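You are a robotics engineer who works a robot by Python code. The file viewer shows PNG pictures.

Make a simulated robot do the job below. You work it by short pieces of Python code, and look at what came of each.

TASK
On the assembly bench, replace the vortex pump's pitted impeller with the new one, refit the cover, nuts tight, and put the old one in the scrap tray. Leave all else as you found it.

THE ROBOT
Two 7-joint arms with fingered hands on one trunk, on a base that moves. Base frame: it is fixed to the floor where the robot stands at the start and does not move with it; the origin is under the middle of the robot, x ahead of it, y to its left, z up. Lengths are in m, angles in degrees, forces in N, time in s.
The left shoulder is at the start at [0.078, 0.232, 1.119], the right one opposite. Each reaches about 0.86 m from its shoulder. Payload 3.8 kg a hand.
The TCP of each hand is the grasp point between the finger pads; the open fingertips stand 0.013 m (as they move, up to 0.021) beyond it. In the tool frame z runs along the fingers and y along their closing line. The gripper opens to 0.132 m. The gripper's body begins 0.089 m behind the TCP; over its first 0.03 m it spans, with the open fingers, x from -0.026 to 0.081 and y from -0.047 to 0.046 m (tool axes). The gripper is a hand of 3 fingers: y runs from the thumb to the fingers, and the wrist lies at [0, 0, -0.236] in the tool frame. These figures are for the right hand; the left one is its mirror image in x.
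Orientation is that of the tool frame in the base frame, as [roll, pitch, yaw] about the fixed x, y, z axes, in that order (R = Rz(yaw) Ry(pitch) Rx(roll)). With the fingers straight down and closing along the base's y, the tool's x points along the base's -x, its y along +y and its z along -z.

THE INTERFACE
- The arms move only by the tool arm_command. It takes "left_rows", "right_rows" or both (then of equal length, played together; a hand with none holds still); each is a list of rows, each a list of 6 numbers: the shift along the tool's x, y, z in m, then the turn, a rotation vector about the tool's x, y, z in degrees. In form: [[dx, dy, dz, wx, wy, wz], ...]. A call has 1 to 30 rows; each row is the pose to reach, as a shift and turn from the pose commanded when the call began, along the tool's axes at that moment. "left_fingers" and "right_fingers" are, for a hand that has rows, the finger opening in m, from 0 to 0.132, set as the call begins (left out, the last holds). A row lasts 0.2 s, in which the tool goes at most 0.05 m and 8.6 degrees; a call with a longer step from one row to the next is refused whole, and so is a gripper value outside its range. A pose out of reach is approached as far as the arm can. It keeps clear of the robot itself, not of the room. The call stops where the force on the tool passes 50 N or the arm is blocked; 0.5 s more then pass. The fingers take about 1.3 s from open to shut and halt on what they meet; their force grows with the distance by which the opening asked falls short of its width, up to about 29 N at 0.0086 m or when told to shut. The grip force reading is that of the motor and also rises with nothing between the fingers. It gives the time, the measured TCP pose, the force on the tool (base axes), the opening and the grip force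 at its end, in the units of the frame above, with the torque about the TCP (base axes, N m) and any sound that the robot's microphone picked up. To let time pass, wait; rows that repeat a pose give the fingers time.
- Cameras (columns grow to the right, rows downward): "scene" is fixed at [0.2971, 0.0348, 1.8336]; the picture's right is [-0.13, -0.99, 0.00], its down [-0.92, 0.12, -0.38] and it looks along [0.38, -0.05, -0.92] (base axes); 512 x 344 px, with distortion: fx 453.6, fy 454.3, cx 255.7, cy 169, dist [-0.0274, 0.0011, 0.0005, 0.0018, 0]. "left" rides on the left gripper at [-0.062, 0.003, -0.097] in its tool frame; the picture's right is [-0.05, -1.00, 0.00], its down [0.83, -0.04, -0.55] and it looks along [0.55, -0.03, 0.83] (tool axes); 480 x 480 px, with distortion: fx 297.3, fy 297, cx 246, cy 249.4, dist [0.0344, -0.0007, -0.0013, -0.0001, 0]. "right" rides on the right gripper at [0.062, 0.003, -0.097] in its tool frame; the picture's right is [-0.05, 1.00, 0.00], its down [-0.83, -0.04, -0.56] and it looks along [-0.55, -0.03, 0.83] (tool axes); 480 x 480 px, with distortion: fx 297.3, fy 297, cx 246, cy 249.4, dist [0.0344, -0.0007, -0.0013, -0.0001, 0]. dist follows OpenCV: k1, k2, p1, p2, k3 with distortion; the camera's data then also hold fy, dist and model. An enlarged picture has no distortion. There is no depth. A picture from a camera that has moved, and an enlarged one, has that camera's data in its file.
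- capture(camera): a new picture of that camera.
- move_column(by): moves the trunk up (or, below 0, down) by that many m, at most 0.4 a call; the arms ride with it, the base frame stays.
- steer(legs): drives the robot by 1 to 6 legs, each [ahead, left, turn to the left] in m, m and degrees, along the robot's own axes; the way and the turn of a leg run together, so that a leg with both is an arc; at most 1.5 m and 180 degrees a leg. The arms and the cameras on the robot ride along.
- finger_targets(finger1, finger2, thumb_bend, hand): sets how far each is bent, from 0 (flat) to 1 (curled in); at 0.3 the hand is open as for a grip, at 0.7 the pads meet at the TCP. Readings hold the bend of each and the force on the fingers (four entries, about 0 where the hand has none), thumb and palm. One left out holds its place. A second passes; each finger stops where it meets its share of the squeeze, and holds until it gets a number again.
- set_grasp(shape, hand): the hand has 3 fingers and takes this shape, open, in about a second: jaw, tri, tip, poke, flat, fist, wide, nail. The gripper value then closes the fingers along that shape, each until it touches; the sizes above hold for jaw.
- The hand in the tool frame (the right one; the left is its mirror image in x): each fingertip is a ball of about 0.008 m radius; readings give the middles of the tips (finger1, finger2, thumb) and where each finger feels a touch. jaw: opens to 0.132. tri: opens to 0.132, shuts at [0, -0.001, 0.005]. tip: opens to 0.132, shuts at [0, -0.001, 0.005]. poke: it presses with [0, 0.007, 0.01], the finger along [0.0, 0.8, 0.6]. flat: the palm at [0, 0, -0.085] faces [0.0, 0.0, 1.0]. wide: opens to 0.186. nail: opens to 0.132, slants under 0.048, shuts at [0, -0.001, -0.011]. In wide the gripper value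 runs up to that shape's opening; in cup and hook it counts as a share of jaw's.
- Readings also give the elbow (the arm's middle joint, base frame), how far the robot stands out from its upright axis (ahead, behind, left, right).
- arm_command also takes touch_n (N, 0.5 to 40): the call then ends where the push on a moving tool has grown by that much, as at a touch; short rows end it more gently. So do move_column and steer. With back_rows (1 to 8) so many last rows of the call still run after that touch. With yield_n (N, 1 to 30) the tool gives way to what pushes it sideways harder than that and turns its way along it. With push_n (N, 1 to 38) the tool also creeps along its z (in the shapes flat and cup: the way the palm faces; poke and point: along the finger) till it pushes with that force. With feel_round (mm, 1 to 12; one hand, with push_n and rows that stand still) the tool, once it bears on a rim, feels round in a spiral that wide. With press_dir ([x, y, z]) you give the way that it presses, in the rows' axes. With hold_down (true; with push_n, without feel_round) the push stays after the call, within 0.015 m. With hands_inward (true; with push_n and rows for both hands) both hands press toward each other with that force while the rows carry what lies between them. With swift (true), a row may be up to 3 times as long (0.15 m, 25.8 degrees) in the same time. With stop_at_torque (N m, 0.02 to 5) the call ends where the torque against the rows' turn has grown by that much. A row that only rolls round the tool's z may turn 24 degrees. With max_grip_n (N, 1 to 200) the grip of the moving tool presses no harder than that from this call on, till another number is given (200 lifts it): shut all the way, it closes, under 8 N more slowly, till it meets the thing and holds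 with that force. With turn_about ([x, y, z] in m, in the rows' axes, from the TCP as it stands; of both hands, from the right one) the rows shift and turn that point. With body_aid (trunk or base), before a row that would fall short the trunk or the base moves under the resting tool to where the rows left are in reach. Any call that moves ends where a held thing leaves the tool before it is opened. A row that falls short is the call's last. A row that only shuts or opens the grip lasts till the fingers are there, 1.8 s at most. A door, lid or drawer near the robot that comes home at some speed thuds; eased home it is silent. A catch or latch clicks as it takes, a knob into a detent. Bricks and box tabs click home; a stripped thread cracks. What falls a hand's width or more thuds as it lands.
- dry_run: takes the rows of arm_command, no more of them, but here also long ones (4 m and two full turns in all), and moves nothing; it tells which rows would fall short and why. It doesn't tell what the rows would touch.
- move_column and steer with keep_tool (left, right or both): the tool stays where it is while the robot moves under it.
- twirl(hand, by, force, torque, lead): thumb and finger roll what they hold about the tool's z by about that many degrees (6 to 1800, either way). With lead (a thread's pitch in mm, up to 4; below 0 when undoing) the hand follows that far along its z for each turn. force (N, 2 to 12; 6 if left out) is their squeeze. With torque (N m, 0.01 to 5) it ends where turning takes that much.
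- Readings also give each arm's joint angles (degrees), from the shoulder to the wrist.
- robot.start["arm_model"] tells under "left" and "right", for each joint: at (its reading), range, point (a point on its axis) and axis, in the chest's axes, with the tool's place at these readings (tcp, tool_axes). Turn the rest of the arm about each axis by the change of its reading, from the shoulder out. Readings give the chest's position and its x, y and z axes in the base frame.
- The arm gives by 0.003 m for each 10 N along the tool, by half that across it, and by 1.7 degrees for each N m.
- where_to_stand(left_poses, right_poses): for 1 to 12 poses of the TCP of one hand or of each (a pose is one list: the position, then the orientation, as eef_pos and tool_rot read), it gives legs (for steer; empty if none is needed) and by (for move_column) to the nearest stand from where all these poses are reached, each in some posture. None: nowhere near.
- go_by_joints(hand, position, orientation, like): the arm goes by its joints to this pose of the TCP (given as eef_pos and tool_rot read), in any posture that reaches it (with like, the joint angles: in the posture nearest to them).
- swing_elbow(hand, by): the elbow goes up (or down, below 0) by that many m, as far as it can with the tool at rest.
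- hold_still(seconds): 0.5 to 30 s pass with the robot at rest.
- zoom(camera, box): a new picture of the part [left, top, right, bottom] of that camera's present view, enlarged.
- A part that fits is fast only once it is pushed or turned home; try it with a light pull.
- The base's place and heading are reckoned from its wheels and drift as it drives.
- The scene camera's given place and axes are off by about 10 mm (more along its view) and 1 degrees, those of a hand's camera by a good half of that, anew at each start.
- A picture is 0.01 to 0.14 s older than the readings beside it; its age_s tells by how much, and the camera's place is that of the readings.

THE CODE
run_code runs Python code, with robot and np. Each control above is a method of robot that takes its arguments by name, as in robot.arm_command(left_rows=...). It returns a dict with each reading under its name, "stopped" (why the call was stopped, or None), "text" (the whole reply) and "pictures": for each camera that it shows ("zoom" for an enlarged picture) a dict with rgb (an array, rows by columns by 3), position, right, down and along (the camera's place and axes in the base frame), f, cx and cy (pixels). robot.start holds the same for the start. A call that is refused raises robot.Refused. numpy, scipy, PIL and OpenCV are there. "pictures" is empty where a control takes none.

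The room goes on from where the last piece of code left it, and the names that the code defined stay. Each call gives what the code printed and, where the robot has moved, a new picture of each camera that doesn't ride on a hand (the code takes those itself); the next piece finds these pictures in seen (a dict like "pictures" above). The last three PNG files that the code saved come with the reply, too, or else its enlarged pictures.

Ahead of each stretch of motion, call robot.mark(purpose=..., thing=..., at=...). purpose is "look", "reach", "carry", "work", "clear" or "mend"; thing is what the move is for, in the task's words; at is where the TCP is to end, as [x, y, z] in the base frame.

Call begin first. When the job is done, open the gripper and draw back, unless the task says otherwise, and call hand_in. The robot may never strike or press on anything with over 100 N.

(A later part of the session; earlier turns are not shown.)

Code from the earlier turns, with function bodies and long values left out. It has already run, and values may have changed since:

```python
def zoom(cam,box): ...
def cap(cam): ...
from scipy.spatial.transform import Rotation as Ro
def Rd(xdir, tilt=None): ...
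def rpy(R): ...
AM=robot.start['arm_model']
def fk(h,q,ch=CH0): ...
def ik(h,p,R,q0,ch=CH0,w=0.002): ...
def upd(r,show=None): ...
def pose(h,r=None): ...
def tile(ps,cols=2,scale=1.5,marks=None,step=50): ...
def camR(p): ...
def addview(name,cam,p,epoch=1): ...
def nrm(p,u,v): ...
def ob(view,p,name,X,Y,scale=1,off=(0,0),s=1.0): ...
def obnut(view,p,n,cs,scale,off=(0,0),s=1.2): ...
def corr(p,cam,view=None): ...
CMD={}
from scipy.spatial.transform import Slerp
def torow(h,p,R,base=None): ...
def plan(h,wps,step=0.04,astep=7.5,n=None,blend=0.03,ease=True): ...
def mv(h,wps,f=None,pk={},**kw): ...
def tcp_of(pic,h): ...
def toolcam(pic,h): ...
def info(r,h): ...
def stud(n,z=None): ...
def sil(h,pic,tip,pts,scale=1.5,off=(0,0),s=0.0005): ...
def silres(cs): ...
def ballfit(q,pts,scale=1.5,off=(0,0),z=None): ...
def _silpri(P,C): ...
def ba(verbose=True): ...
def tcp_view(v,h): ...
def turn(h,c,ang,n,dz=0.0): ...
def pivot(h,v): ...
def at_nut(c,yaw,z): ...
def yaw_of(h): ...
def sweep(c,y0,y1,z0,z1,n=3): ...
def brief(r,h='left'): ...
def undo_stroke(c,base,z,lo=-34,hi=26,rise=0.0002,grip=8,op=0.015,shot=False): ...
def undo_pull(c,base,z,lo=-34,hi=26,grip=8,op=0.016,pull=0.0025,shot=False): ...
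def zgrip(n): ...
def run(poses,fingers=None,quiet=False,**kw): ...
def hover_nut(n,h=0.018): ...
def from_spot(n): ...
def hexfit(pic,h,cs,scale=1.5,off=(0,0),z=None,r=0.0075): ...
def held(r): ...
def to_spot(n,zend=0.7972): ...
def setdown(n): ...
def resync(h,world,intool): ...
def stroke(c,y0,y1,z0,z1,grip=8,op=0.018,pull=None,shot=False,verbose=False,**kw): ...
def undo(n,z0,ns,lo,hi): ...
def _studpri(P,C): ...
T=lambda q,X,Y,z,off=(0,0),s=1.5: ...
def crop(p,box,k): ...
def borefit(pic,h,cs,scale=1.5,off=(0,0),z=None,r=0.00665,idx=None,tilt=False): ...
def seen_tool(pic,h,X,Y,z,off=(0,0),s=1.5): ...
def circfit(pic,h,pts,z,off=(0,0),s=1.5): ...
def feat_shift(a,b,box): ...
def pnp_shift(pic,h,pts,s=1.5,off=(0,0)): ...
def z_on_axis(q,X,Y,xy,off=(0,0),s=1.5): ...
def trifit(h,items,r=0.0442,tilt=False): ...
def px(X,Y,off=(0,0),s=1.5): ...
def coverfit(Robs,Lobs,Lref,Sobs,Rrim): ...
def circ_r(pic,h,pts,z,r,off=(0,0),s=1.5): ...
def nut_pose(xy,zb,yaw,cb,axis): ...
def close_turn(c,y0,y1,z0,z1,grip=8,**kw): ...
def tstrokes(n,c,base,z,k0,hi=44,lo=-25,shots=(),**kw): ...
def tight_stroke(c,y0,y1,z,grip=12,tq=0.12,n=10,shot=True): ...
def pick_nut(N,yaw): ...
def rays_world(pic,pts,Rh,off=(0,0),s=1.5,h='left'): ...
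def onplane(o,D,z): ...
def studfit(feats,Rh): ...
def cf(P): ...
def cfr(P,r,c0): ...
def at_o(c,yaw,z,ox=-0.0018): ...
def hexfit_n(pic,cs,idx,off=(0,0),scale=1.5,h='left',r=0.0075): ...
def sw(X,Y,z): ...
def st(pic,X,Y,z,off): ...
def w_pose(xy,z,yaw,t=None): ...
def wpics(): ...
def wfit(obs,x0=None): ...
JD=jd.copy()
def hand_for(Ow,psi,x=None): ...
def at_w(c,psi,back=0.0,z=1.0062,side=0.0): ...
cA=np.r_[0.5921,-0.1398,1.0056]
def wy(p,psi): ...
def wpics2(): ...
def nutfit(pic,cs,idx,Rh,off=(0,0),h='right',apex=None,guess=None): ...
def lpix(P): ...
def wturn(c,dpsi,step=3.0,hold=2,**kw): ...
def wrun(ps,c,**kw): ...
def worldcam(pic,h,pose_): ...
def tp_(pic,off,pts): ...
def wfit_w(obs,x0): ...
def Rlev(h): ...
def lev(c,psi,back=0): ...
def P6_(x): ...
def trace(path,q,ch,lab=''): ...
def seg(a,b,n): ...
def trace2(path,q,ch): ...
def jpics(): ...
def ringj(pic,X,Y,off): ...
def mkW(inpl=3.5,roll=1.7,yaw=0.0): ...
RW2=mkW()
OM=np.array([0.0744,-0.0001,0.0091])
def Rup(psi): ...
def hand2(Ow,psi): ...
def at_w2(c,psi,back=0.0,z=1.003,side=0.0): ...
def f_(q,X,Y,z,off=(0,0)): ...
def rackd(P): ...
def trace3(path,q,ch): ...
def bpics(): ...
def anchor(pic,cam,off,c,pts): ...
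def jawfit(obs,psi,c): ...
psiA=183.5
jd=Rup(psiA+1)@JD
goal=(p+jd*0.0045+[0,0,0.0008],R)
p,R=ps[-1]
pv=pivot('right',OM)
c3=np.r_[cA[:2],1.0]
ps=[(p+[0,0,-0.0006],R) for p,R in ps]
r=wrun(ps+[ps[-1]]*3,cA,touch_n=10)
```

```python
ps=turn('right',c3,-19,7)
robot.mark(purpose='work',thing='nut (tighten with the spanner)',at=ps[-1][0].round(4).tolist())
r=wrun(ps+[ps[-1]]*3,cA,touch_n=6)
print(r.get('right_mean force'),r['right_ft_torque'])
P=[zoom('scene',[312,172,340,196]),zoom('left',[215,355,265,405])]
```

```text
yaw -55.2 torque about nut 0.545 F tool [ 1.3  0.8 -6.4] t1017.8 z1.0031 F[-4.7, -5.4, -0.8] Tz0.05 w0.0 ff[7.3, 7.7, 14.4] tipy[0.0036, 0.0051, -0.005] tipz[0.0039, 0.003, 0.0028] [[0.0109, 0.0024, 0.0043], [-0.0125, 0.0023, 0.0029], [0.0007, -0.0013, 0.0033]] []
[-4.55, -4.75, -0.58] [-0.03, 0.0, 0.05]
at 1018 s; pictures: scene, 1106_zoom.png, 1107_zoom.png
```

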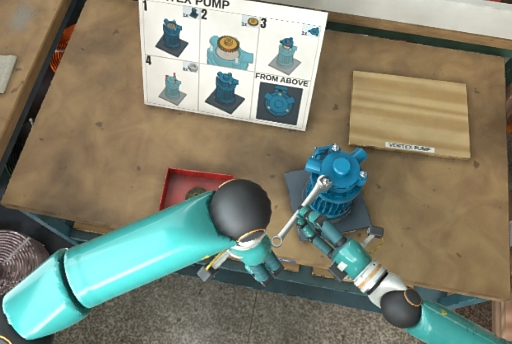

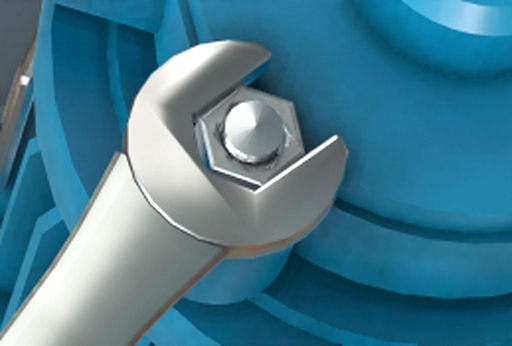

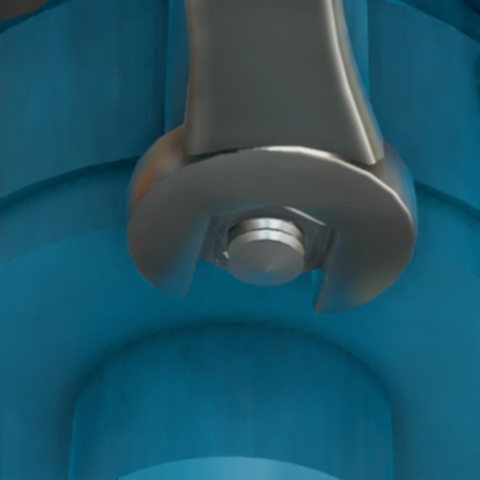

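```python
ps=turn('right',c3,6,2)
robot.mark(purpose='clear',thing='nut (ease the spanner)',at=ps[-1][0].round(4).tolist())
r=wrun(ps+[ps[-1]],cA)
p,R=CMD['right']
jd=R@RW2@JD;print(jd)
off=(p-jd*0.016+[0,0,0.001],R)
robot.mark(purpose='clear',thing='nut (spanner off)',at=off[0].round(4).tolist())
r=wrun(plan('right',[off],step=0.006),cA,touch_n=6)
P=[zoom('scene',[300,135,380,200]),zoom('left',[195,330,295,430])]
print(r['right_joint angles'],r['left_joint angles'],r['chest position'],r['chest axes'])
```

```text
yaw -49.4 torque about nut 0.006 F tool [ 0.2  1.2 -0. ] t1018.7 z1.0034 F[0.1, -0.2, -1.2] Tz0.0 w0.0 ff[7.4, 6.2, 12.9] tipy[0.0036, 0.0051, -0.005] tipz[0.0039, 0.003, 0.0028] [[0.0106, 0.0018, 0.0045], [-0.0118, 0.0034, 0.0031], [-0.0013, -0.0013, 0.0028]] []
[ 0.4687 -0.8833 -0.    ]
yaw -49.5 torque about nut 0.019 F tool [-0.9  0.9 -0.3] t1019.9 z1.0034 F[-0.8, 0.5, -0.9] Tz0.0 w0.0 ff[7.2, 6.3, 12.9] tipy[0.0036, 0.0051, -0.005] tipz[0.0039, 0.003, 0.0028] [[0.0112, 0.0019, 0.0044], [-0.0117, 0.0027, 0.0031], [0.0003, -0.0019, 0.0031]] []
[29.0, 73.7, -13.1, 133.5, 11.4, -15.2, -120.4] [141.0, 35.6, -82.2, 80.5, -61.0, 94.2, 111.4] [0.0392, 0.0922, 1.1029] [[0.9157, 0.0011, -0.4018], [-0.0012, 1.0, 0.0], [0.4018, 0.0005, 0.9157]]
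at 1020 s; pictures: scene, 1111_zoom.png, 1112_zoom.png
```

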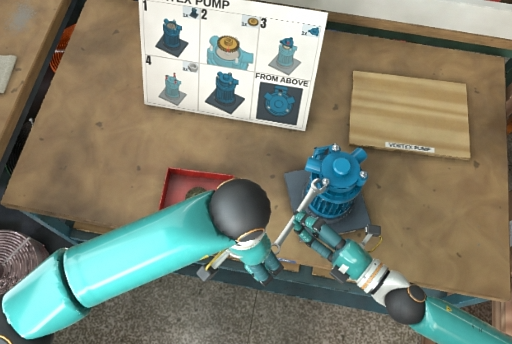

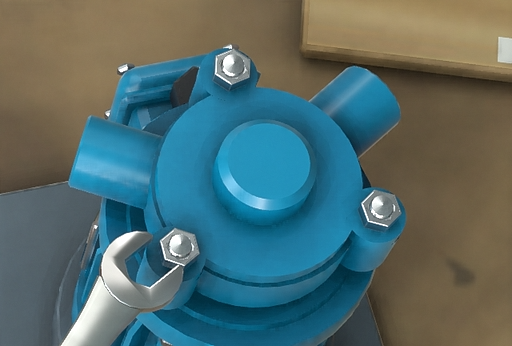

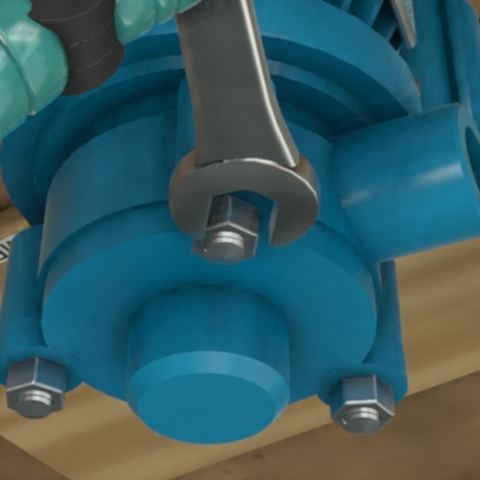

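```python
def Rput(yaw,th):
    x=np.array([np.cos(np.radians(yaw)),np.sin(np.radians(yaw)),0]);f=np.array([x[1],-x[0],0])
    z=np.cos(np.radians(th))*np.array([0,0,-1.])+np.sin(np.radians(th))*f
    return np.c_[x,np.cross(z,x),z]
RP=Rput(73,35)
print(rpy(RP),np.degrees(Ro.from_matrix(CMD['right'][1].T@RP).magnitude()), Ro.from_matrix(CMD['right'][1].T@RP).as_rotvec(degrees=True))
print(np.array(AM['right']['range']))
tg=[0.852,-0.393,0.83]
w=robot.where_to_stand(right_poses=[tg+list(map(float,rpy(RP))),[0.83,-0.39,0.93]+list(map(float,rpy(RP)))])
print(w['text'])
q0=np.array(r['right_joint angles']);ch=(np.array(r['chest position']),np.array(r['chest axes']).T)
print(fk('right',q0,ch)[0],r['right_eef_pos'],r['right_elbow'])
def trace(wps,q,ch,n=8):
    p,R=fk('right',q,ch)[:2]
    for (p1,R1) in wps:
        sl=Slerp([0,1],Ro.from_matrix([R,R1]))
        for k in range(1,n+1):
            t=k/n;pp=p+(np.array(p1)-p)*t;RR=sl([t])[0].as_matrix()
            q,ep,er=ik('right',pp,RR,q,ch);el=fk('right',q,ch)[2]
            print(np.round(pp,3),np.round(q),round(ep,4),round(er,1),'el',np.round(el,2),'rack %.2f'%rackd(el),'wrist',np.round(pp-0.236*RR[:,2],2))
        p,R=np.array(p1),R1
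    return q
p,R=CMD['right']
q=trace([(p-jd*0.015+[0,0,0.04],R),([0.55,-0.20,1.10],Rput(-20,30)),([0.62,-0.33,1.06],RP)],q0,ch,5)
```

```text
[145.   0.  73.] 153.55139393715393 [ -66.8752  -61.9987 -123.5391]
[[ -66.  170.]
 [ -23.  147.]
 [-147.  147.]
 [   2.  144.]
 [-164.  164.]
 [-115.  115.]
 [-172.  172.]]
legs: [[0.225, 0.0, 0.0]]
by: 0.0
[ 0.5269 -0.0712  1.0053] [0.5277, -0.0706, 1.0034] [0.1464, -0.4453, 0.9884]
[ 0.526 -0.069  1.013] [  30.   75.  -13.  134.   12.  -16. -120.] 0.0 0.0 el [ 0.15 -0.45  1.  ] rack 0.09 wrist [ 0.35 -0.22  1.02]
[ 0.525 -0.068  1.021] [  31.   75.  -12.  135.   13.  -17. -119.] 0.0 0.0 el [ 0.15 -0.45  1.  ] rack 0.09 wrist [ 0.35 -0.22  1.03]
[ 0.524 -0.066  1.029] [  31.   76.  -12.  136.   14.  -18. -119.] 0.0 0.0 el [ 0.16 -0.45  1.01] rack 0.09 wrist [ 0.34 -0.22  1.04]
[ 0.522 -0.064  1.036] [  32.   77.  -12.  136.   15.  -19. -118.] 0.0 0.0 el [ 0.16 -0.45  1.01] rack 0.09 wrist [ 0.34 -0.22  1.04]
[ 0.521 -0.062  1.044] [  33.   78.  -12.  137.   16.  -20. -118.] 0.0 0.0 el [ 0.16 -0.45  1.02] rack 0.09 wrist [ 0.34 -0.22  1.05]
[ 0.527 -0.09   1.055] [  47.   93.  -10.  130.   81.  -34. -166.] 0.0 0.0 el [ 0.17 -0.46  1.11] rack 0.09 wrist [ 0.37 -0.24  1.15]
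[ 0.533 -0.117  1.067] [  76.   83.  -21.  121.   90.  -74. -171.] 0.008 4.7 el [ 0.24 -0.43  1.12] rack 0.14 wrist [ 0.42 -0.22  1.24]
[ 0.539 -0.145  1.078] [  96.   71.  -31.  109.   90. -107. -171.] 0.0222 10.3 el [ 0.31 -0.37  1.13] rack 0.21 wrist [ 0.48 -0.19  1.3 ]
[ 0.544 -0.172  1.089] [ 117.   70.  -60.  101.   96. -114. -171.] 0.0414 17.4 el [ 0.33 -0.34  1.2 ] rack 0.25 wrist [ 0.54 -0.14  1.32]
[ 0.55 -0.2   1.1 ] [ 137.   65.  -93.   98.  100. -114. -171.] 0.0646 26.9 el [ 0.33 -0.3   1.27] rack 0.29 wrist [ 0.59 -0.09  1.3 ]
[ 0.564 -0.226  1.092] [ 169.   52. -146.  120.   87.  -75. -171.] 0.0678 39.2 el [ 0.27 -0.23  1.38] rack 0.34 wrist [ 0.56 -0.1   1.29]
[ 0.578 -0.252  1.084] [ 166.   55. -146.  127.   69.  -77. -171.] 0.0796 42.3 el [ 0.28 -0.24  1.36] rack 0.32 wrist [ 0.54 -0.13  1.28]
[ 0.592 -0.278  1.076] [ 160.   57. -146.  130.   54.  -81. -171.] 0.0962 46.9 el [ 0.3  -0.25  1.34] rack 0.32 wrist [ 0.51 -0.18  1.27]
[ 0.606 -0.304  1.068] [ 153.   59. -146.  131.   40.  -84. -171.] 0.1132 54.2 el [ 0.31 -0.27  1.31] rack 0.31 wrist [ 0.5  -0.23  1.26]
[ 0.62 -0.33  1.06] [ 168.   85. -146.   96.  -85.   53. -129.] 0.0 0.0 el [ 0.21 -0.38  1.3 ] rack 0.17 wrist [ 0.49 -0.29  1.25]
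at 1020 s; pictures: scene
```

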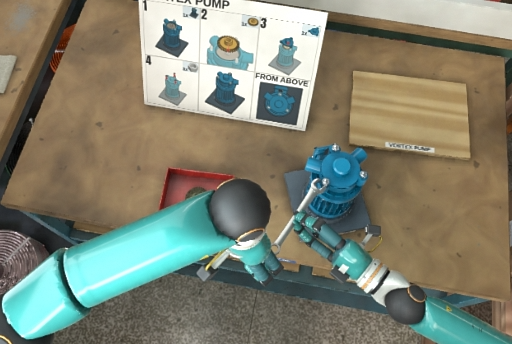

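```python
mid=np.array([0.60,-0.38,0.99])
rng=np.random.default_rng(0);sols=[]
rg=np.array(AM['right']['range'])
for i in range(60):
    qq=rng.uniform(rg[:,0],rg[:,1])
    qs,ep,er=ik('right',mid,RP,qq,ch,w=0.0001)
    if ep<0.001 and er<0.5:
        el=fk('right',qs,ch)[2];sols.append((np.abs(qs-q0).max(),qs,el))
sols.sort(key=lambda s:s[0])
for s in sols[:14]: print(round(s[0]),np.round(s[1]),np.round(s[2],2),round(rackd(s[2]),2))
print('start',q0)
qT=sols[0][1]
for t in np.linspace(0,1,11):
    pp,RR,el=fk('right',q0+(qT-q0)*t,ch)
    print(round(t,1),np.round(pp,3),'x',np.round(RR[:,0],2),'z',np.round(RR[:,2],2),np.round(el,2))
```

```text
78 [  -5.  142.    4.   95.  -66.   30. -139.] [ 0.2  -0.35  1.31] 0.2
79 [  -5.  141.    5.   95.  -68.   31. -138.] [ 0.2  -0.35  1.31] 0.2
89 [  -8.  134.   15.   95.  -78.   39. -134.] [ 0.19 -0.38  1.28] 0.17
93 [106.   5.  80. 101. -52. -97. -55.] [ 0.4  -0.08  1.06] 0.52
96 [  89.   12.   60.  101.  -33. -111.  -39.] [ 0.38 -0.14  0.98] 0.45
105 [ -40.  122.   61.   93.  -94.   55. -132.] [ 0.18 -0.42  1.22] 0.13
106 [117.   5.  93. 102. -60. -87. -62.] [ 0.4  -0.06  1.11] 0.53
111 [ 137.  100. -116.  101.  -99.   56. -130.] [ 0.19 -0.43  1.22] 0.12
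111 [ 134.  100. -112.  101. -100.   57. -130.] [ 0.19 -0.43  1.22] 0.12
112 [ 110.  101.  -84.  102. -101.   61. -131.] [ 0.19 -0.44  1.19] 0.11
114 [  92.  100.  -63.  101. -102.   65. -132.] [ 0.19 -0.44  1.18] 0.11
117 [  71.   96.  -36.  100. -106.   71. -134.] [ 0.19 -0.45  1.15] 0.1
119 [  64.   93.  -27.  100. -108.   75. -135.] [ 0.2  -0.45  1.13] 0.1
132 [  62.   45.   23.  100.   26. -114.   12.] [ 0.29 -0.33  0.94] 0.24
start [  29.    73.7  -13.1  133.5   11.4  -15.2 -120.4]
0.0 [ 0.527 -0.071  1.005] x [ 0.65 -0.76 -0.  ] z [ 0.76  0.65 -0.03] [ 0.15 -0.45  0.99]
0.1 [ 0.541 -0.11   0.997] x [ 0.61 -0.75  0.24] z [ 0.78  0.62 -0.07] [ 0.14 -0.46  1.03]
0.2 [ 0.551 -0.145  0.989] x [ 0.58 -0.66  0.47] z [ 0.79  0.6  -0.14] [ 0.13 -0.47  1.06]
0.3 [ 0.558 -0.177  0.981] x [ 0.55 -0.5   0.67] z [ 0.79  0.58 -0.22] [ 0.13 -0.47  1.1 ]
0.4 [ 0.562 -0.206  0.973] x [ 0.53 -0.27  0.8 ] z [ 0.77  0.55 -0.32] [ 0.13 -0.46  1.14]
0.5 [ 0.566 -0.236  0.966] x [ 0.51 -0.01  0.86] z [ 0.74  0.5  -0.44] [ 0.13 -0.46  1.18]
0.6 [ 0.569 -0.266  0.96 ] x [0.49 0.27 0.83] z [ 0.71  0.43 -0.56] [ 0.14 -0.44  1.21]
0.7 [ 0.573 -0.297  0.958] x [0.47 0.53 0.71] z [ 0.67  0.32 -0.67] [ 0.15 -0.42  1.24]
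0.8 [ 0.579 -0.327  0.961] x [0.42 0.74 0.52] z [ 0.62  0.18 -0.76] [ 0.16 -0.4   1.27]
0.9 [ 0.587 -0.356  0.972] x [0.37 0.89 0.27] z [ 0.58  0.01 -0.81] [ 0.18 -0.38  1.29]
1.0 [ 0.6  -0.38  0.99] x [0.29 0.96 0.  ] z [ 0.55 -0.17 -0.82] [ 0.2  -0.35  1.31]
at 1020 s; pictures: none, as the robot has not moved
```

```python
p,R=CMD['right']
Rz=lambda a:Ro.from_euler('z',a,degrees=True).as_matrix()
R1=Rz(22)@R
q1=np.array([55,90,-28,112,-35,50,-125.]);p2,R2,_=fk('right',q1,ch);print(p2,rpy(R2),R2.round(2))
q2=np.array([65,94,-33,104,-72,66,-131.]);p3,R3,_=fk('right',q2,ch);print(p3,rpy(R3),R3.round(2))
WP=[(p-jd*0.012+[0,0,0.025],R),(np.array([0.505,-0.10,1.06]),R1),(np.array([0.51,-0.20,1.08]),R2),(np.array([0.55,-0.30,1.05]),R3),(np.array([0.60,-0.38,0.99]),RP)]
q=trace(WP,q0,ch,3)
ps=plan('right',WP,step=0.035,astep=7.5)
print(len(ps))
d=robot.dry_run(right_rows=[torow('right',*x) for x in ps[:30]]);print(d['text'])
pump=np.array([0.6151,-0.1775])
def clear(pp,RR):
    pts=[(0.09,0,0.007),(0.075,0,0.022),(0.075,0,-0.008),(-0.089,0,0),(0,0,0.012),(0,0.045,-0.05),(0,-0.045,-0.05),(0.085,0,-0.1),(0.085,0,-0.15),(-0.05,0,-0.14),(0,0.05,-0.14),(0,-0.05,-0.14)]
    o=[]
    for v in pts:
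        W=pp+RR@np.array(v);rr=np.linalg.norm(W[:2]-pump)-0.06;dz=W[2]-1.017
        o.append(np.hypot(max(rr,0),max(dz,0)))
    return min(o)
print([round(clear(*x),3) for x in ps])
```

```text
[ 0.4774 -0.0821  1.0001] [-135.267   -51.4069   29.6821] [[ 0.54  0.83  0.13]
 [ 0.31 -0.34  0.89]
 [ 0.78 -0.44 -0.44]]
[ 0.5405 -0.2317  0.9529] [169.6123 -28.5876  71.8553] [[ 0.27  0.91  0.32]
 [ 0.83 -0.39  0.39]
 [ 0.48  0.16 -0.86]]
[ 0.525 -0.069  1.013] [  30.   75.  -13.  134.   12.  -16. -120.] 0.0 0.0 el [ 0.15 -0.45  1.  ] rack 0.09 wrist [ 0.35 -0.22  1.02]
[ 0.524 -0.067  1.021] [  31.   75.  -12.  135.   13.  -17. -119.] 0.0 0.0 el [ 0.15 -0.45  1.  ] rack 0.09 wrist [ 0.34 -0.22  1.03]
[ 0.523 -0.065  1.029] [  31.   76.  -12.  136.   14.  -18. -119.] 0.0 0.0 el [ 0.16 -0.45  1.01] rack 0.09 wrist [ 0.34 -0.22  1.04]
[ 0.517 -0.077  1.039] [  29.   85.  -10.  131.   17.   -3. -116.] 0.0 0.0 el [ 0.15 -0.46  1.05] rack 0.07 wrist [ 0.36 -0.25  1.05]
[ 0.511 -0.088  1.05 ] [  28.   92.  -11.  125.   18.   13. -113.] 0.0 0.0 el [ 0.14 -0.47  1.09] rack 0.07 wrist [ 0.38 -0.28  1.06]
[ 0.505 -0.1    1.06 ] [  31.   96.  -15.  119.   16.   26. -108.] 0.0 0.0 el [ 0.14 -0.46  1.12] rack 0.07 wrist [ 0.4  -0.31  1.07]
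[ 0.507 -0.133  1.067] [  39.   98.  -19.  107.    0.   45. -112.] 0.0 0.0 el [ 0.15 -0.46  1.13] rack 0.08 wrist [ 0.43 -0.36  1.1 ]
[ 0.508 -0.167  1.073] [  50.   96.  -21.   96.  -14.   61. -119.] 0.0 0.0 el [ 0.17 -0.46  1.13] rack 0.09 wrist [ 0.46 -0.39  1.14]
[ 0.51 -0.2   1.08] [  59.   94.  -22.   88.  -27.   75. -130.] 0.0 0.0 el [ 0.19 -0.45  1.13] rack 0.10 wrist [ 0.48 -0.41  1.18]
[ 0.523 -0.233  1.07 ] [  67.   94.  -25.   85.  -41.   81. -133.] 0.0 0.0 el [ 0.2  -0.45  1.14] rack 0.10 wrist [ 0.48 -0.41  1.22]
[ 0.537 -0.267  1.06 ] [  72.   94.  -27.   85.  -54.   84. -137.] 0.0 0.0 el [ 0.2  -0.44  1.15] rack 0.11 wrist [ 0.48 -0.41  1.24]
[ 0.55 -0.3   1.05] [  75.   95.  -29.   88.  -66.   84. -141.] 0.0 0.0 el [ 0.2  -0.44  1.15] rack 0.11 wrist [ 0.47 -0.39  1.25]
[ 0.567 -0.327  1.03 ] [  74.   96.  -31.   92.  -77.   79. -140.] 0.0 0.0 el [ 0.19 -0.44  1.16] rack 0.10 wrist [ 0.47 -0.38  1.24]
[ 0.583 -0.353  1.01 ] [  73.   97.  -34.   96.  -90.   75. -138.] 0.0 0.0 el [ 0.19 -0.45  1.15] rack 0.10 wrist [ 0.47 -0.36  1.22]
[ 0.6  -0.38  0.99] [  71.   96.  -36.  100. -106.   71. -134.] 0.0 0.0 el [ 0.19 -0.45  1.15] rack 0.10 wrist [ 0.47 -0.34  1.18]
26
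every row is in reach
right fingertips at the last pose, as now bent (base frame): [[0.608, -0.365, 0.989], [0.601, -0.388, 0.99], [0.597, -0.374, 0.985]]
[np.float64(0.002), np.float64(0.019), np.float64(0.029), np.float64(0.039), np.float64(0.05), np.float64(0.059), np.float64(0.056), np.float64(0.052), np.float64(0.052), np.float64(0.054), np.float64(0.059), np.float64(0.065), np.float64(0.071), np.float64(0.071), np.float64(0.066), np.float64(0.062), np.float64(0.06), np.float64(0.061), np.float64(0.065), np.float64(0.054), np.float64(0.039), np.float64(0.027), np.float64(0.027), np.float64(0.033), np.float64(0.05), np.float64(0.059)]
at 1020 s; pictures: scene
```

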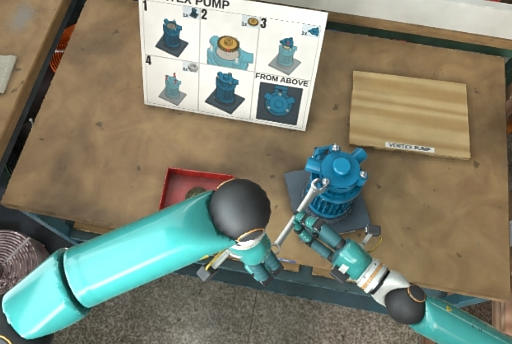

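```python
WP=[(p-jd*0.014+[0,0,0.025],R),(np.array([0.505,-0.10,1.065]),R1),(np.array([0.51,-0.21,1.085]),R2),(np.array([0.55,-0.315,1.065]),R3),(np.array([0.61,-0.39,1.00]),RP)]
ps=plan('right',WP,step=0.035,astep=7.5)
print(len(ps),min(clear(*x) for x in ps[3:]))
print(CMD['left'][0],rpy(CMD['left'][1]))
pl=plan('left',[(np.array([0.36,0.26,1.07]),Rd(265))],step=0.025,astep=5)
print(len(pl))
d=robot.dry_run(right_rows=[torow('right',*x) for x in ps[:30]],left_rows=[torow('left',*x) for x in (pl+[pl[-1]]*30)[:len(ps[:30])]]);print(d['text'])
if d['text'].startswith('every row is in reach'):
    robot.mark(purpose='carry',thing='spanner (back to the board)',at=[0.61,-0.39,1.0])
    r=run({'right':ps,'left':pl},quiet=True)
    print(brief(r,'right'));print(r['right_eef_pos'],r['right_tool_rot'],r['right_joint angles'],r['right_elbow'],rackd(r['right_elbow']),r['left_eef_pos'],r['left_elbow'])
    P=[cap('right'),cap('left')]+[zoom('right',[130,120,360,460])]
```

```text
26 0.042779981908932285
[0.46 0.04 1.08] [180.   0. -55.]
11
every row is in reach
left fingertips at the last pose, as now bent (base frame): [[0.341, 0.274, 1.079], [0.339, 0.25, 1.079], [0.387, 0.259, 1.08]]
right fingertips at the last pose, as now bent (base frame): [[0.618, -0.375, 0.999], [0.611, -0.398, 1.0], [0.607, -0.384, 0.995]]
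t1025.6 z0.9991 F[0.3, -0.6, -0.9] Tz-0.04 w0.0 ff[6.5, 6.2, 13.1] tipy[0.0036, 0.0051, -0.005] tipz[0.0039, 0.003, 0.0028]
[0.6086, -0.3852, 0.9991] [145.1, 0.1, 73.3] [73.1, 94.5, -37.7, 97.3, -105.4, 72.1, -136.1] [0.2022, -0.4453, 1.1475] 0.10675765764935954 [0.3623, 0.2606, 1.0673] [0.2819, 0.5461, 1.2527]
at 1026 s; pictures: scene, 1122_zoom.png
```

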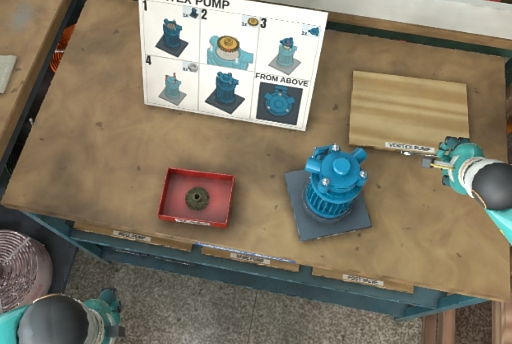

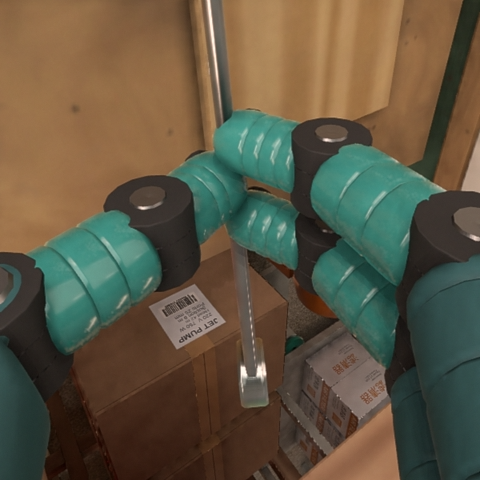

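```python
robot.mark(purpose='carry',thing='spanner (back to the board)',at=[0.834,-0.385,1.0])
r=upd(robot.steer(legs=[[0.225,0,0]]))
print(r['stopped'],r['robot x, y, heading'],r['right_eef_pos'],r['right_tool_rot'],r['right_elbow'],r['left_eef_pos'],brief(r,'right'))
for h in ('left','right'): CMD[h]=pose(h,r)
from PIL import Image
s0=robot.start['pictures']['scene']['rgb']
im=Image.fromarray(s0[50:180,330:490].astype('uint8')).resize((800,650),Image.BICUBIC);im.save('start_board.png')
Image.fromarray(cap('right')['rgb'].astype('uint8')).save('rh.png')
```

```text
None [0.2336, 0.0943, 0.5] [0.8365, -0.3833, 0.9993] [145.1, 0.2, 73.6] [0.4293, -0.4423, 1.1496] [0.5892, 0.2628, 1.0672] t1027.6 z0.9993 F[0.9, -0.3, -1.1] Tz0.02 w0.0 ff[6.6, 6.2, 13.1] tipy[0.0036, 0.0051, -0.005] tipz[0.0039, 0.003, 0.0028]
at 1028 s; pictures: scene, start_board.png, rh.png
```

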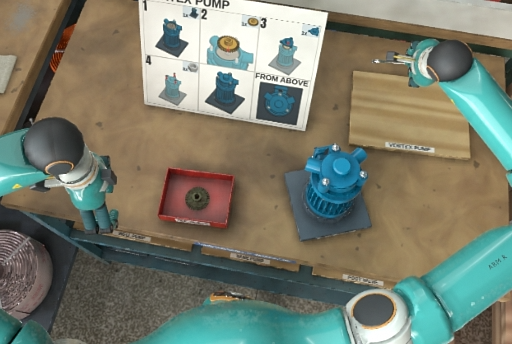

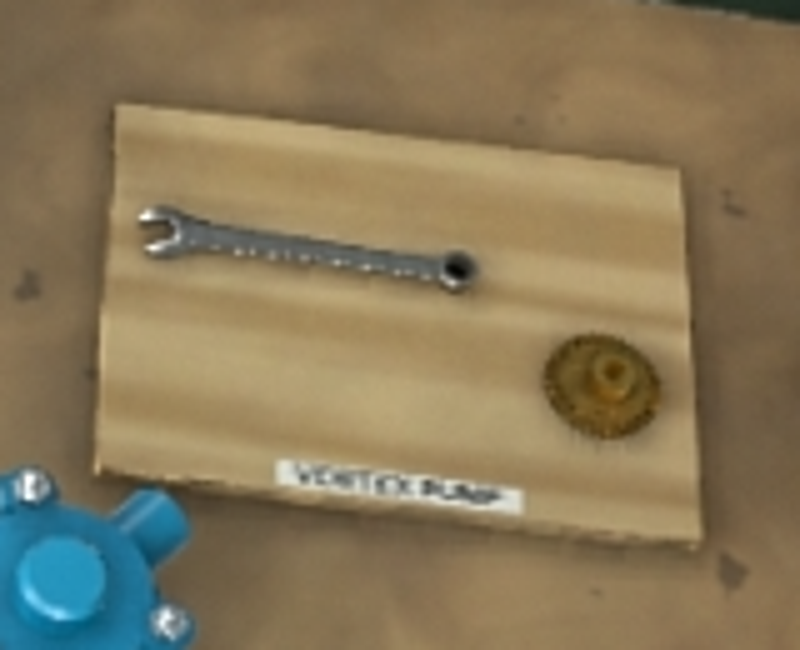

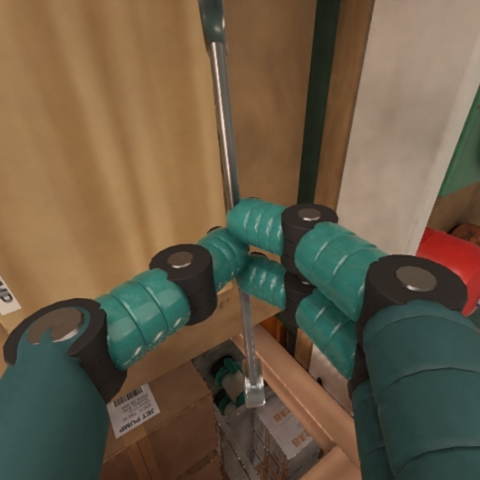

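```python
RP2=Rput(73.5,36)@Ro.from_euler('y',3.5,degrees=True).as_matrix()
tg=np.array([0.855,-0.402,0.8235])
robot.mark(purpose='carry',thing='spanner (back to the board)',at=[0.855,-0.402,0.827])
ps=plan('right',[(np.r_[tg[:2],0.87],RP2),(np.r_[tg[:2],0.842],RP2)],step=0.03,blend=0.015)
d=robot.dry_run(right_rows=[torow('right',*x) for x in ps+[(tg,RP2)]]);print(d['text'])
if d['text'].startswith('every row is in reach'):
    r=run({'right':ps},quiet=True);print(brief(r,'right'),r['right_eef_pos'])
    if not r['stopped']:
        r=run({'right':plan('right',[(tg,RP2)],step=0.003,ease=False)},quiet=True,touch_n=2.0)
        print(brief(r,'right'),r['right_eef_pos'],r['right_ft_torque'],r['right_fingertips'],r['right_touch'])
    P=[zoom('scene',[340,55,450,135]),zoom('right',[100,0,400,480])]
```

```text
every row is in reach
right fingertips at the last pose, as now bent (base frame): [[0.864, -0.391, 0.823], [0.858, -0.414, 0.824], [0.853, -0.4, 0.818]]
t1029.5 z0.8423 F[-0.1, 0.6, -0.7] Tz0.0 w0.0 ff[6.5, 6.2, 13.2] tipy[0.0036, 0.0051, -0.005] tipz[0.0039, 0.003, 0.0028] [0.854, -0.4017, 0.8423]
t1031.4 z0.8298 F[0.4, -0.5, 0.4] Tz0.04 w0.0 ff[8.4, 5.0, 12.9] tipy[0.0036, 0.0051, -0.005] tipz[0.0039, 0.003, 0.0028] STOP stopped in row 7 (right hand): the force on the tool changed by as much as was asked; the commanded pose now lies on the row's line, as far along as the tool got [0.8555, -0.4014, 0.8298] [0.08, 0.01, 0.04] [[0.0117, 0.0036, 0.0039], [-0.0117, 0.0051, 0.003], [0.0005, -0.005, 0.0028]] [[0.0113, 0.0016, 0.0038], [-0.0105, 0.0017, 0.0035], [-0.0002, -0.0019, 0.0031]]
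at 1031 s; pictures: scene, 1130_zoom.png, 1131_zoom.png
```

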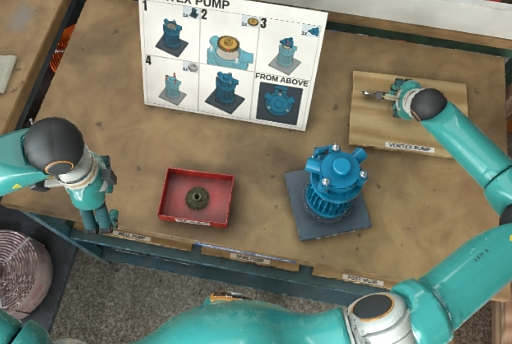

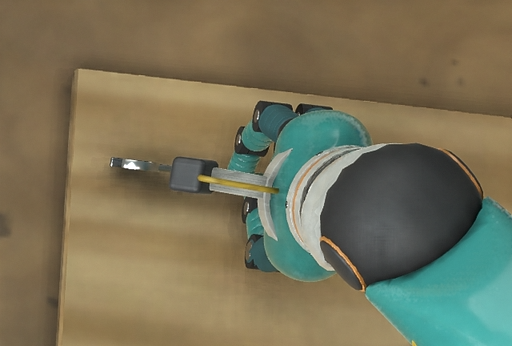

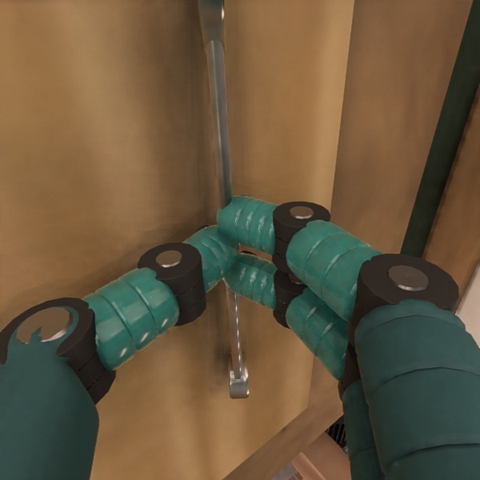

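```python
robot.mark(purpose='clear',thing='spanner (let go)',at=[0.79,-0.385,0.92])
r=upd(robot.finger_targets(finger1=0.5,finger2=0.5,hand='right'))
print(brief(r,'right'),r['right_touch'],[l for l in r['text'].split('\n') if 'heard' in l or 'sound' in l])
P=[zoom('scene',[340,55,450,135]),zoom('right',[100,0,400,480])]
```

```text
Traceback (most recent call last):
  File "code203", line 3, in <module>
    print(brief(r,'right'),r['right_touch'],[l for l in r['text'].split('\n') if 'heard' in l or 'sound' in l])
                           ~^^^^^^^^^^^^^^^
KeyError: 'right_touch'
at 1033 s; pictures: scene
```

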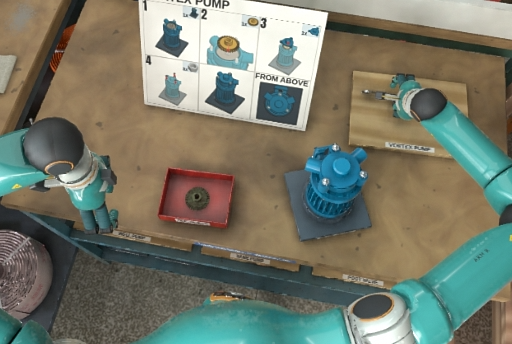

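```python
print(brief(r,'right'),r['right_fingertips'],[l for l in r['text'].split('\n') if 'heard' in l or 'sound' in l])
P=[zoom('scene',[340,55,450,135]),zoom('right',[100,0,400,480])]
```

```text
t1032.6 z0.8297 F[-0.7, -0.5, -0.9] Tz0.01 w0.0208 ff[0.0, 0.0, 0.0] tipy[0.0283, 0.0277, -0.005] tipz[0.0062, 0.0052, 0.0028] [[0.0121, 0.0283, 0.0062], [-0.0121, 0.0277, 0.0052], [0.0005, -0.005, 0.0028]] []
at 1033 s; pictures: 1135_zoom.png, 1136_zoom.png
```

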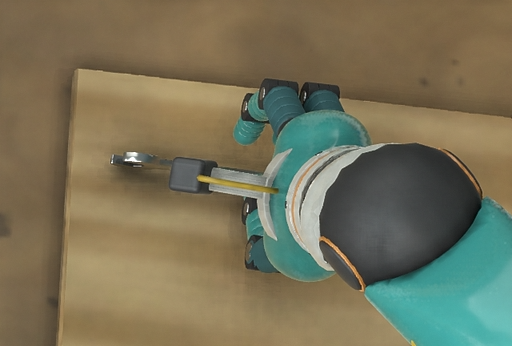

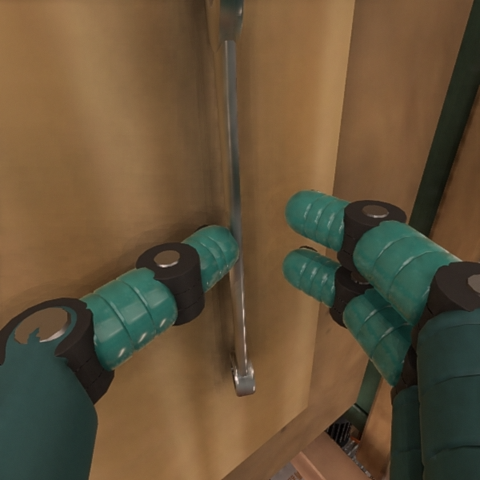

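```python
P=[zoom('scene',[358,84,388,106]),zoom('right',[200,340,290,430]),zoom('right',[170,0,290,120])]
```

```text
at 1033 s; pictures: 1137_zoom.png, 1138_zoom.png, 1139_zoom.png
```

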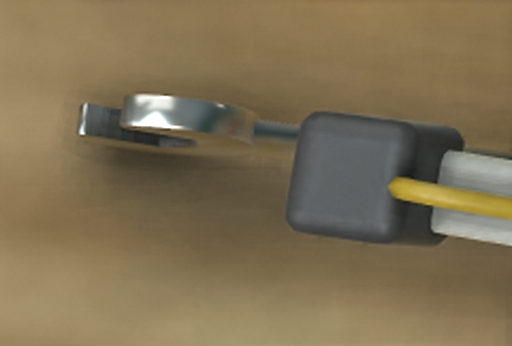

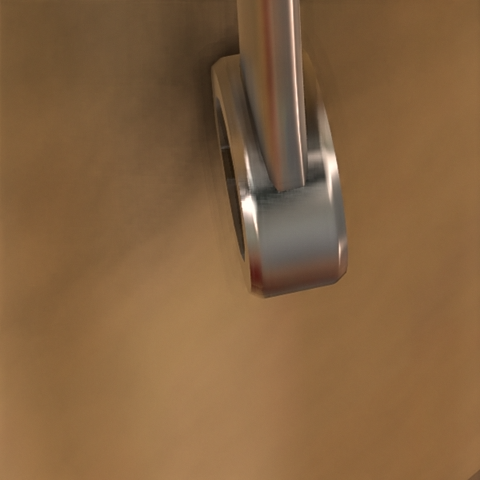

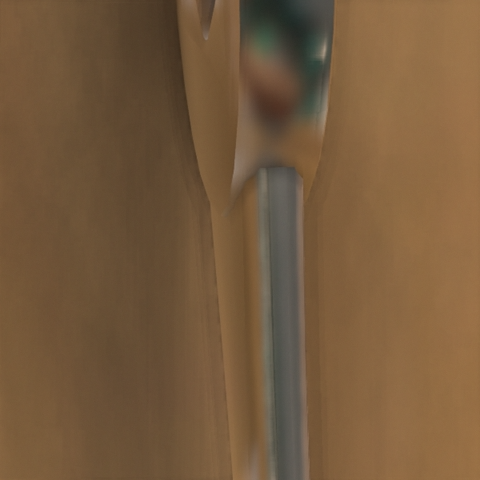

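```python
p,R=CMD['right']
bk=-np.array([np.cos(np.radians(-16.5)),np.sin(np.radians(-16.5)),0])
ps=[(p+bk*s+[0,0,dz],R) for s,dz in [(0.003,0),(0.008,0),(0.014,0),(0.021,0),(0.029,0.002),(0.038,0.012),(0.047,0.03)]]
robot.mark(purpose='clear',thing='spanner (let go)',at=ps[-1][0].round(4).tolist())
r=run({'right':ps},quiet=True)
print(brief(r,'right'),[l for l in r['text'].split('\n') if 'heard' in l or 'sound' in l])
P=[zoom('scene',[340,55,450,135]),zoom('right',[100,0,480,480])]
```

```text
t1034.5 z0.8577 F[0.5, 0.0, -0.5] Tz0.01 w0.0328 ff[0.0, 0.0, 0.1] tipy[0.0405, 0.04, -0.0064] tipz[0.0049, 0.0054, 0.003] []
at 1034 s; pictures: scene, 1141_zoom.png, 1142_zoom.png
```

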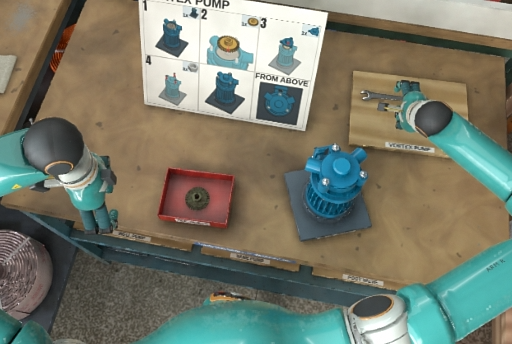

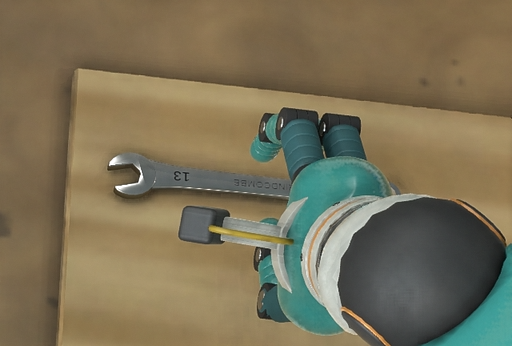

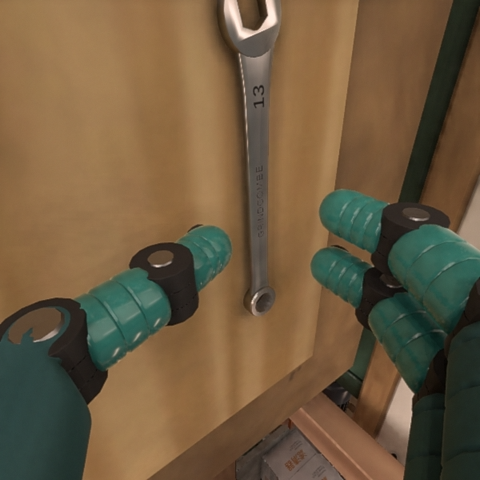

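```python
p,R=CMD['right']
goal=(np.array([0.66,-0.43,1.04]),Rput(73.5,30))
robot.mark(purpose='clear',thing='bench (hands clear)',at=goal[0].tolist())
ps=plan('right',[(p+bk*0.04+[0,0,0.07],R),goal],step=0.04)
r=run({'right':ps,'left':[CMD['left']]},{'right':0.09,'left':0.08},quiet=True)
print(brief(r,'right'),r['right_eef_pos'],r['right_elbow'],rackd(r['right_elbow']),r['left_eef_pos'],r['left_grip_width'])
now=cap('scene')['rgb'];s0=robot.start['pictures']['scene']['rgb']
Image.fromarray(np.vstack([s0,now]).astype('uint8')).resize((1024,1376),Image.BICUBIC).save('cmp.png')
a=zoom('scene',[280,130,390,245])['rgb'];b=zoom('scene',[150,160,245,235])['rgb'];c=zoom('scene',[340,60,480,165])['rgb']
def rs(x): 
    return np.array(Image.fromarray(x.astype('uint8')).resize((640,int(640*x.shape[0]/x.shape[1]))))
Image.fromarray(np.vstack([rs(a),rs(b),rs(c)])).save('fin.png')
```

```text
t1036.5 z1.0409 F[-0.2, -0.3, 0.0] Tz-0.01 w0.087 ff[0.0, 0.0, 0.0] tipy[0.0531, 0.0527, -0.054] tipz[0.0055, 0.0044, 0.0036] [0.6591, -0.4285, 1.0409] [0.2513, -0.3998, 1.2947] 0.16491643366406367 [0.5891, 0.2631, 1.0673] 0.0791
at 1036 s; pictures: scene, cmp.png, fin.png
```

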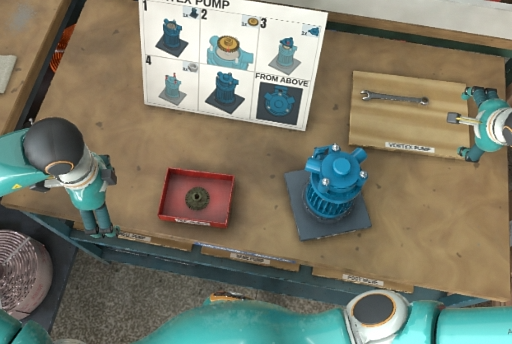

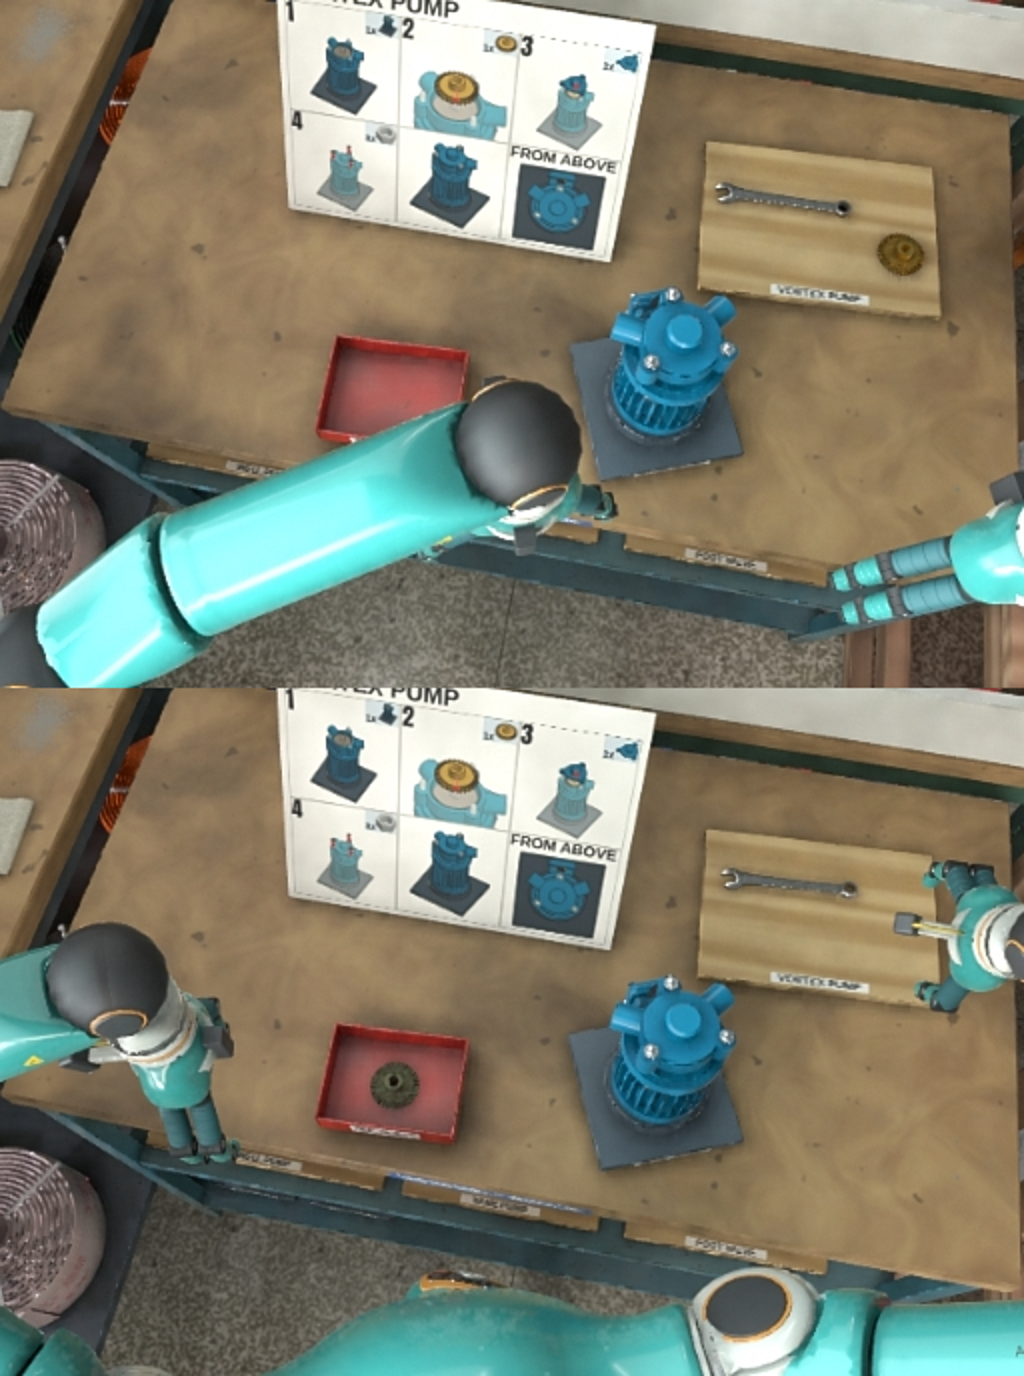

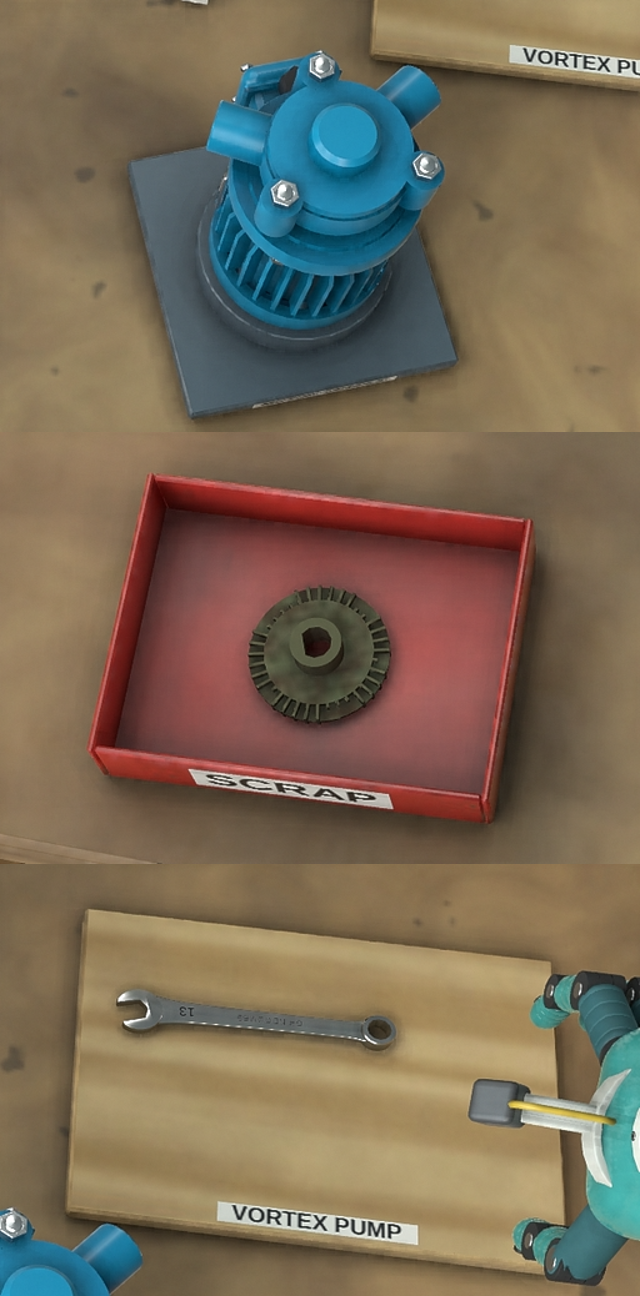

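Request:
hand_in()

```text
Handed in.
```

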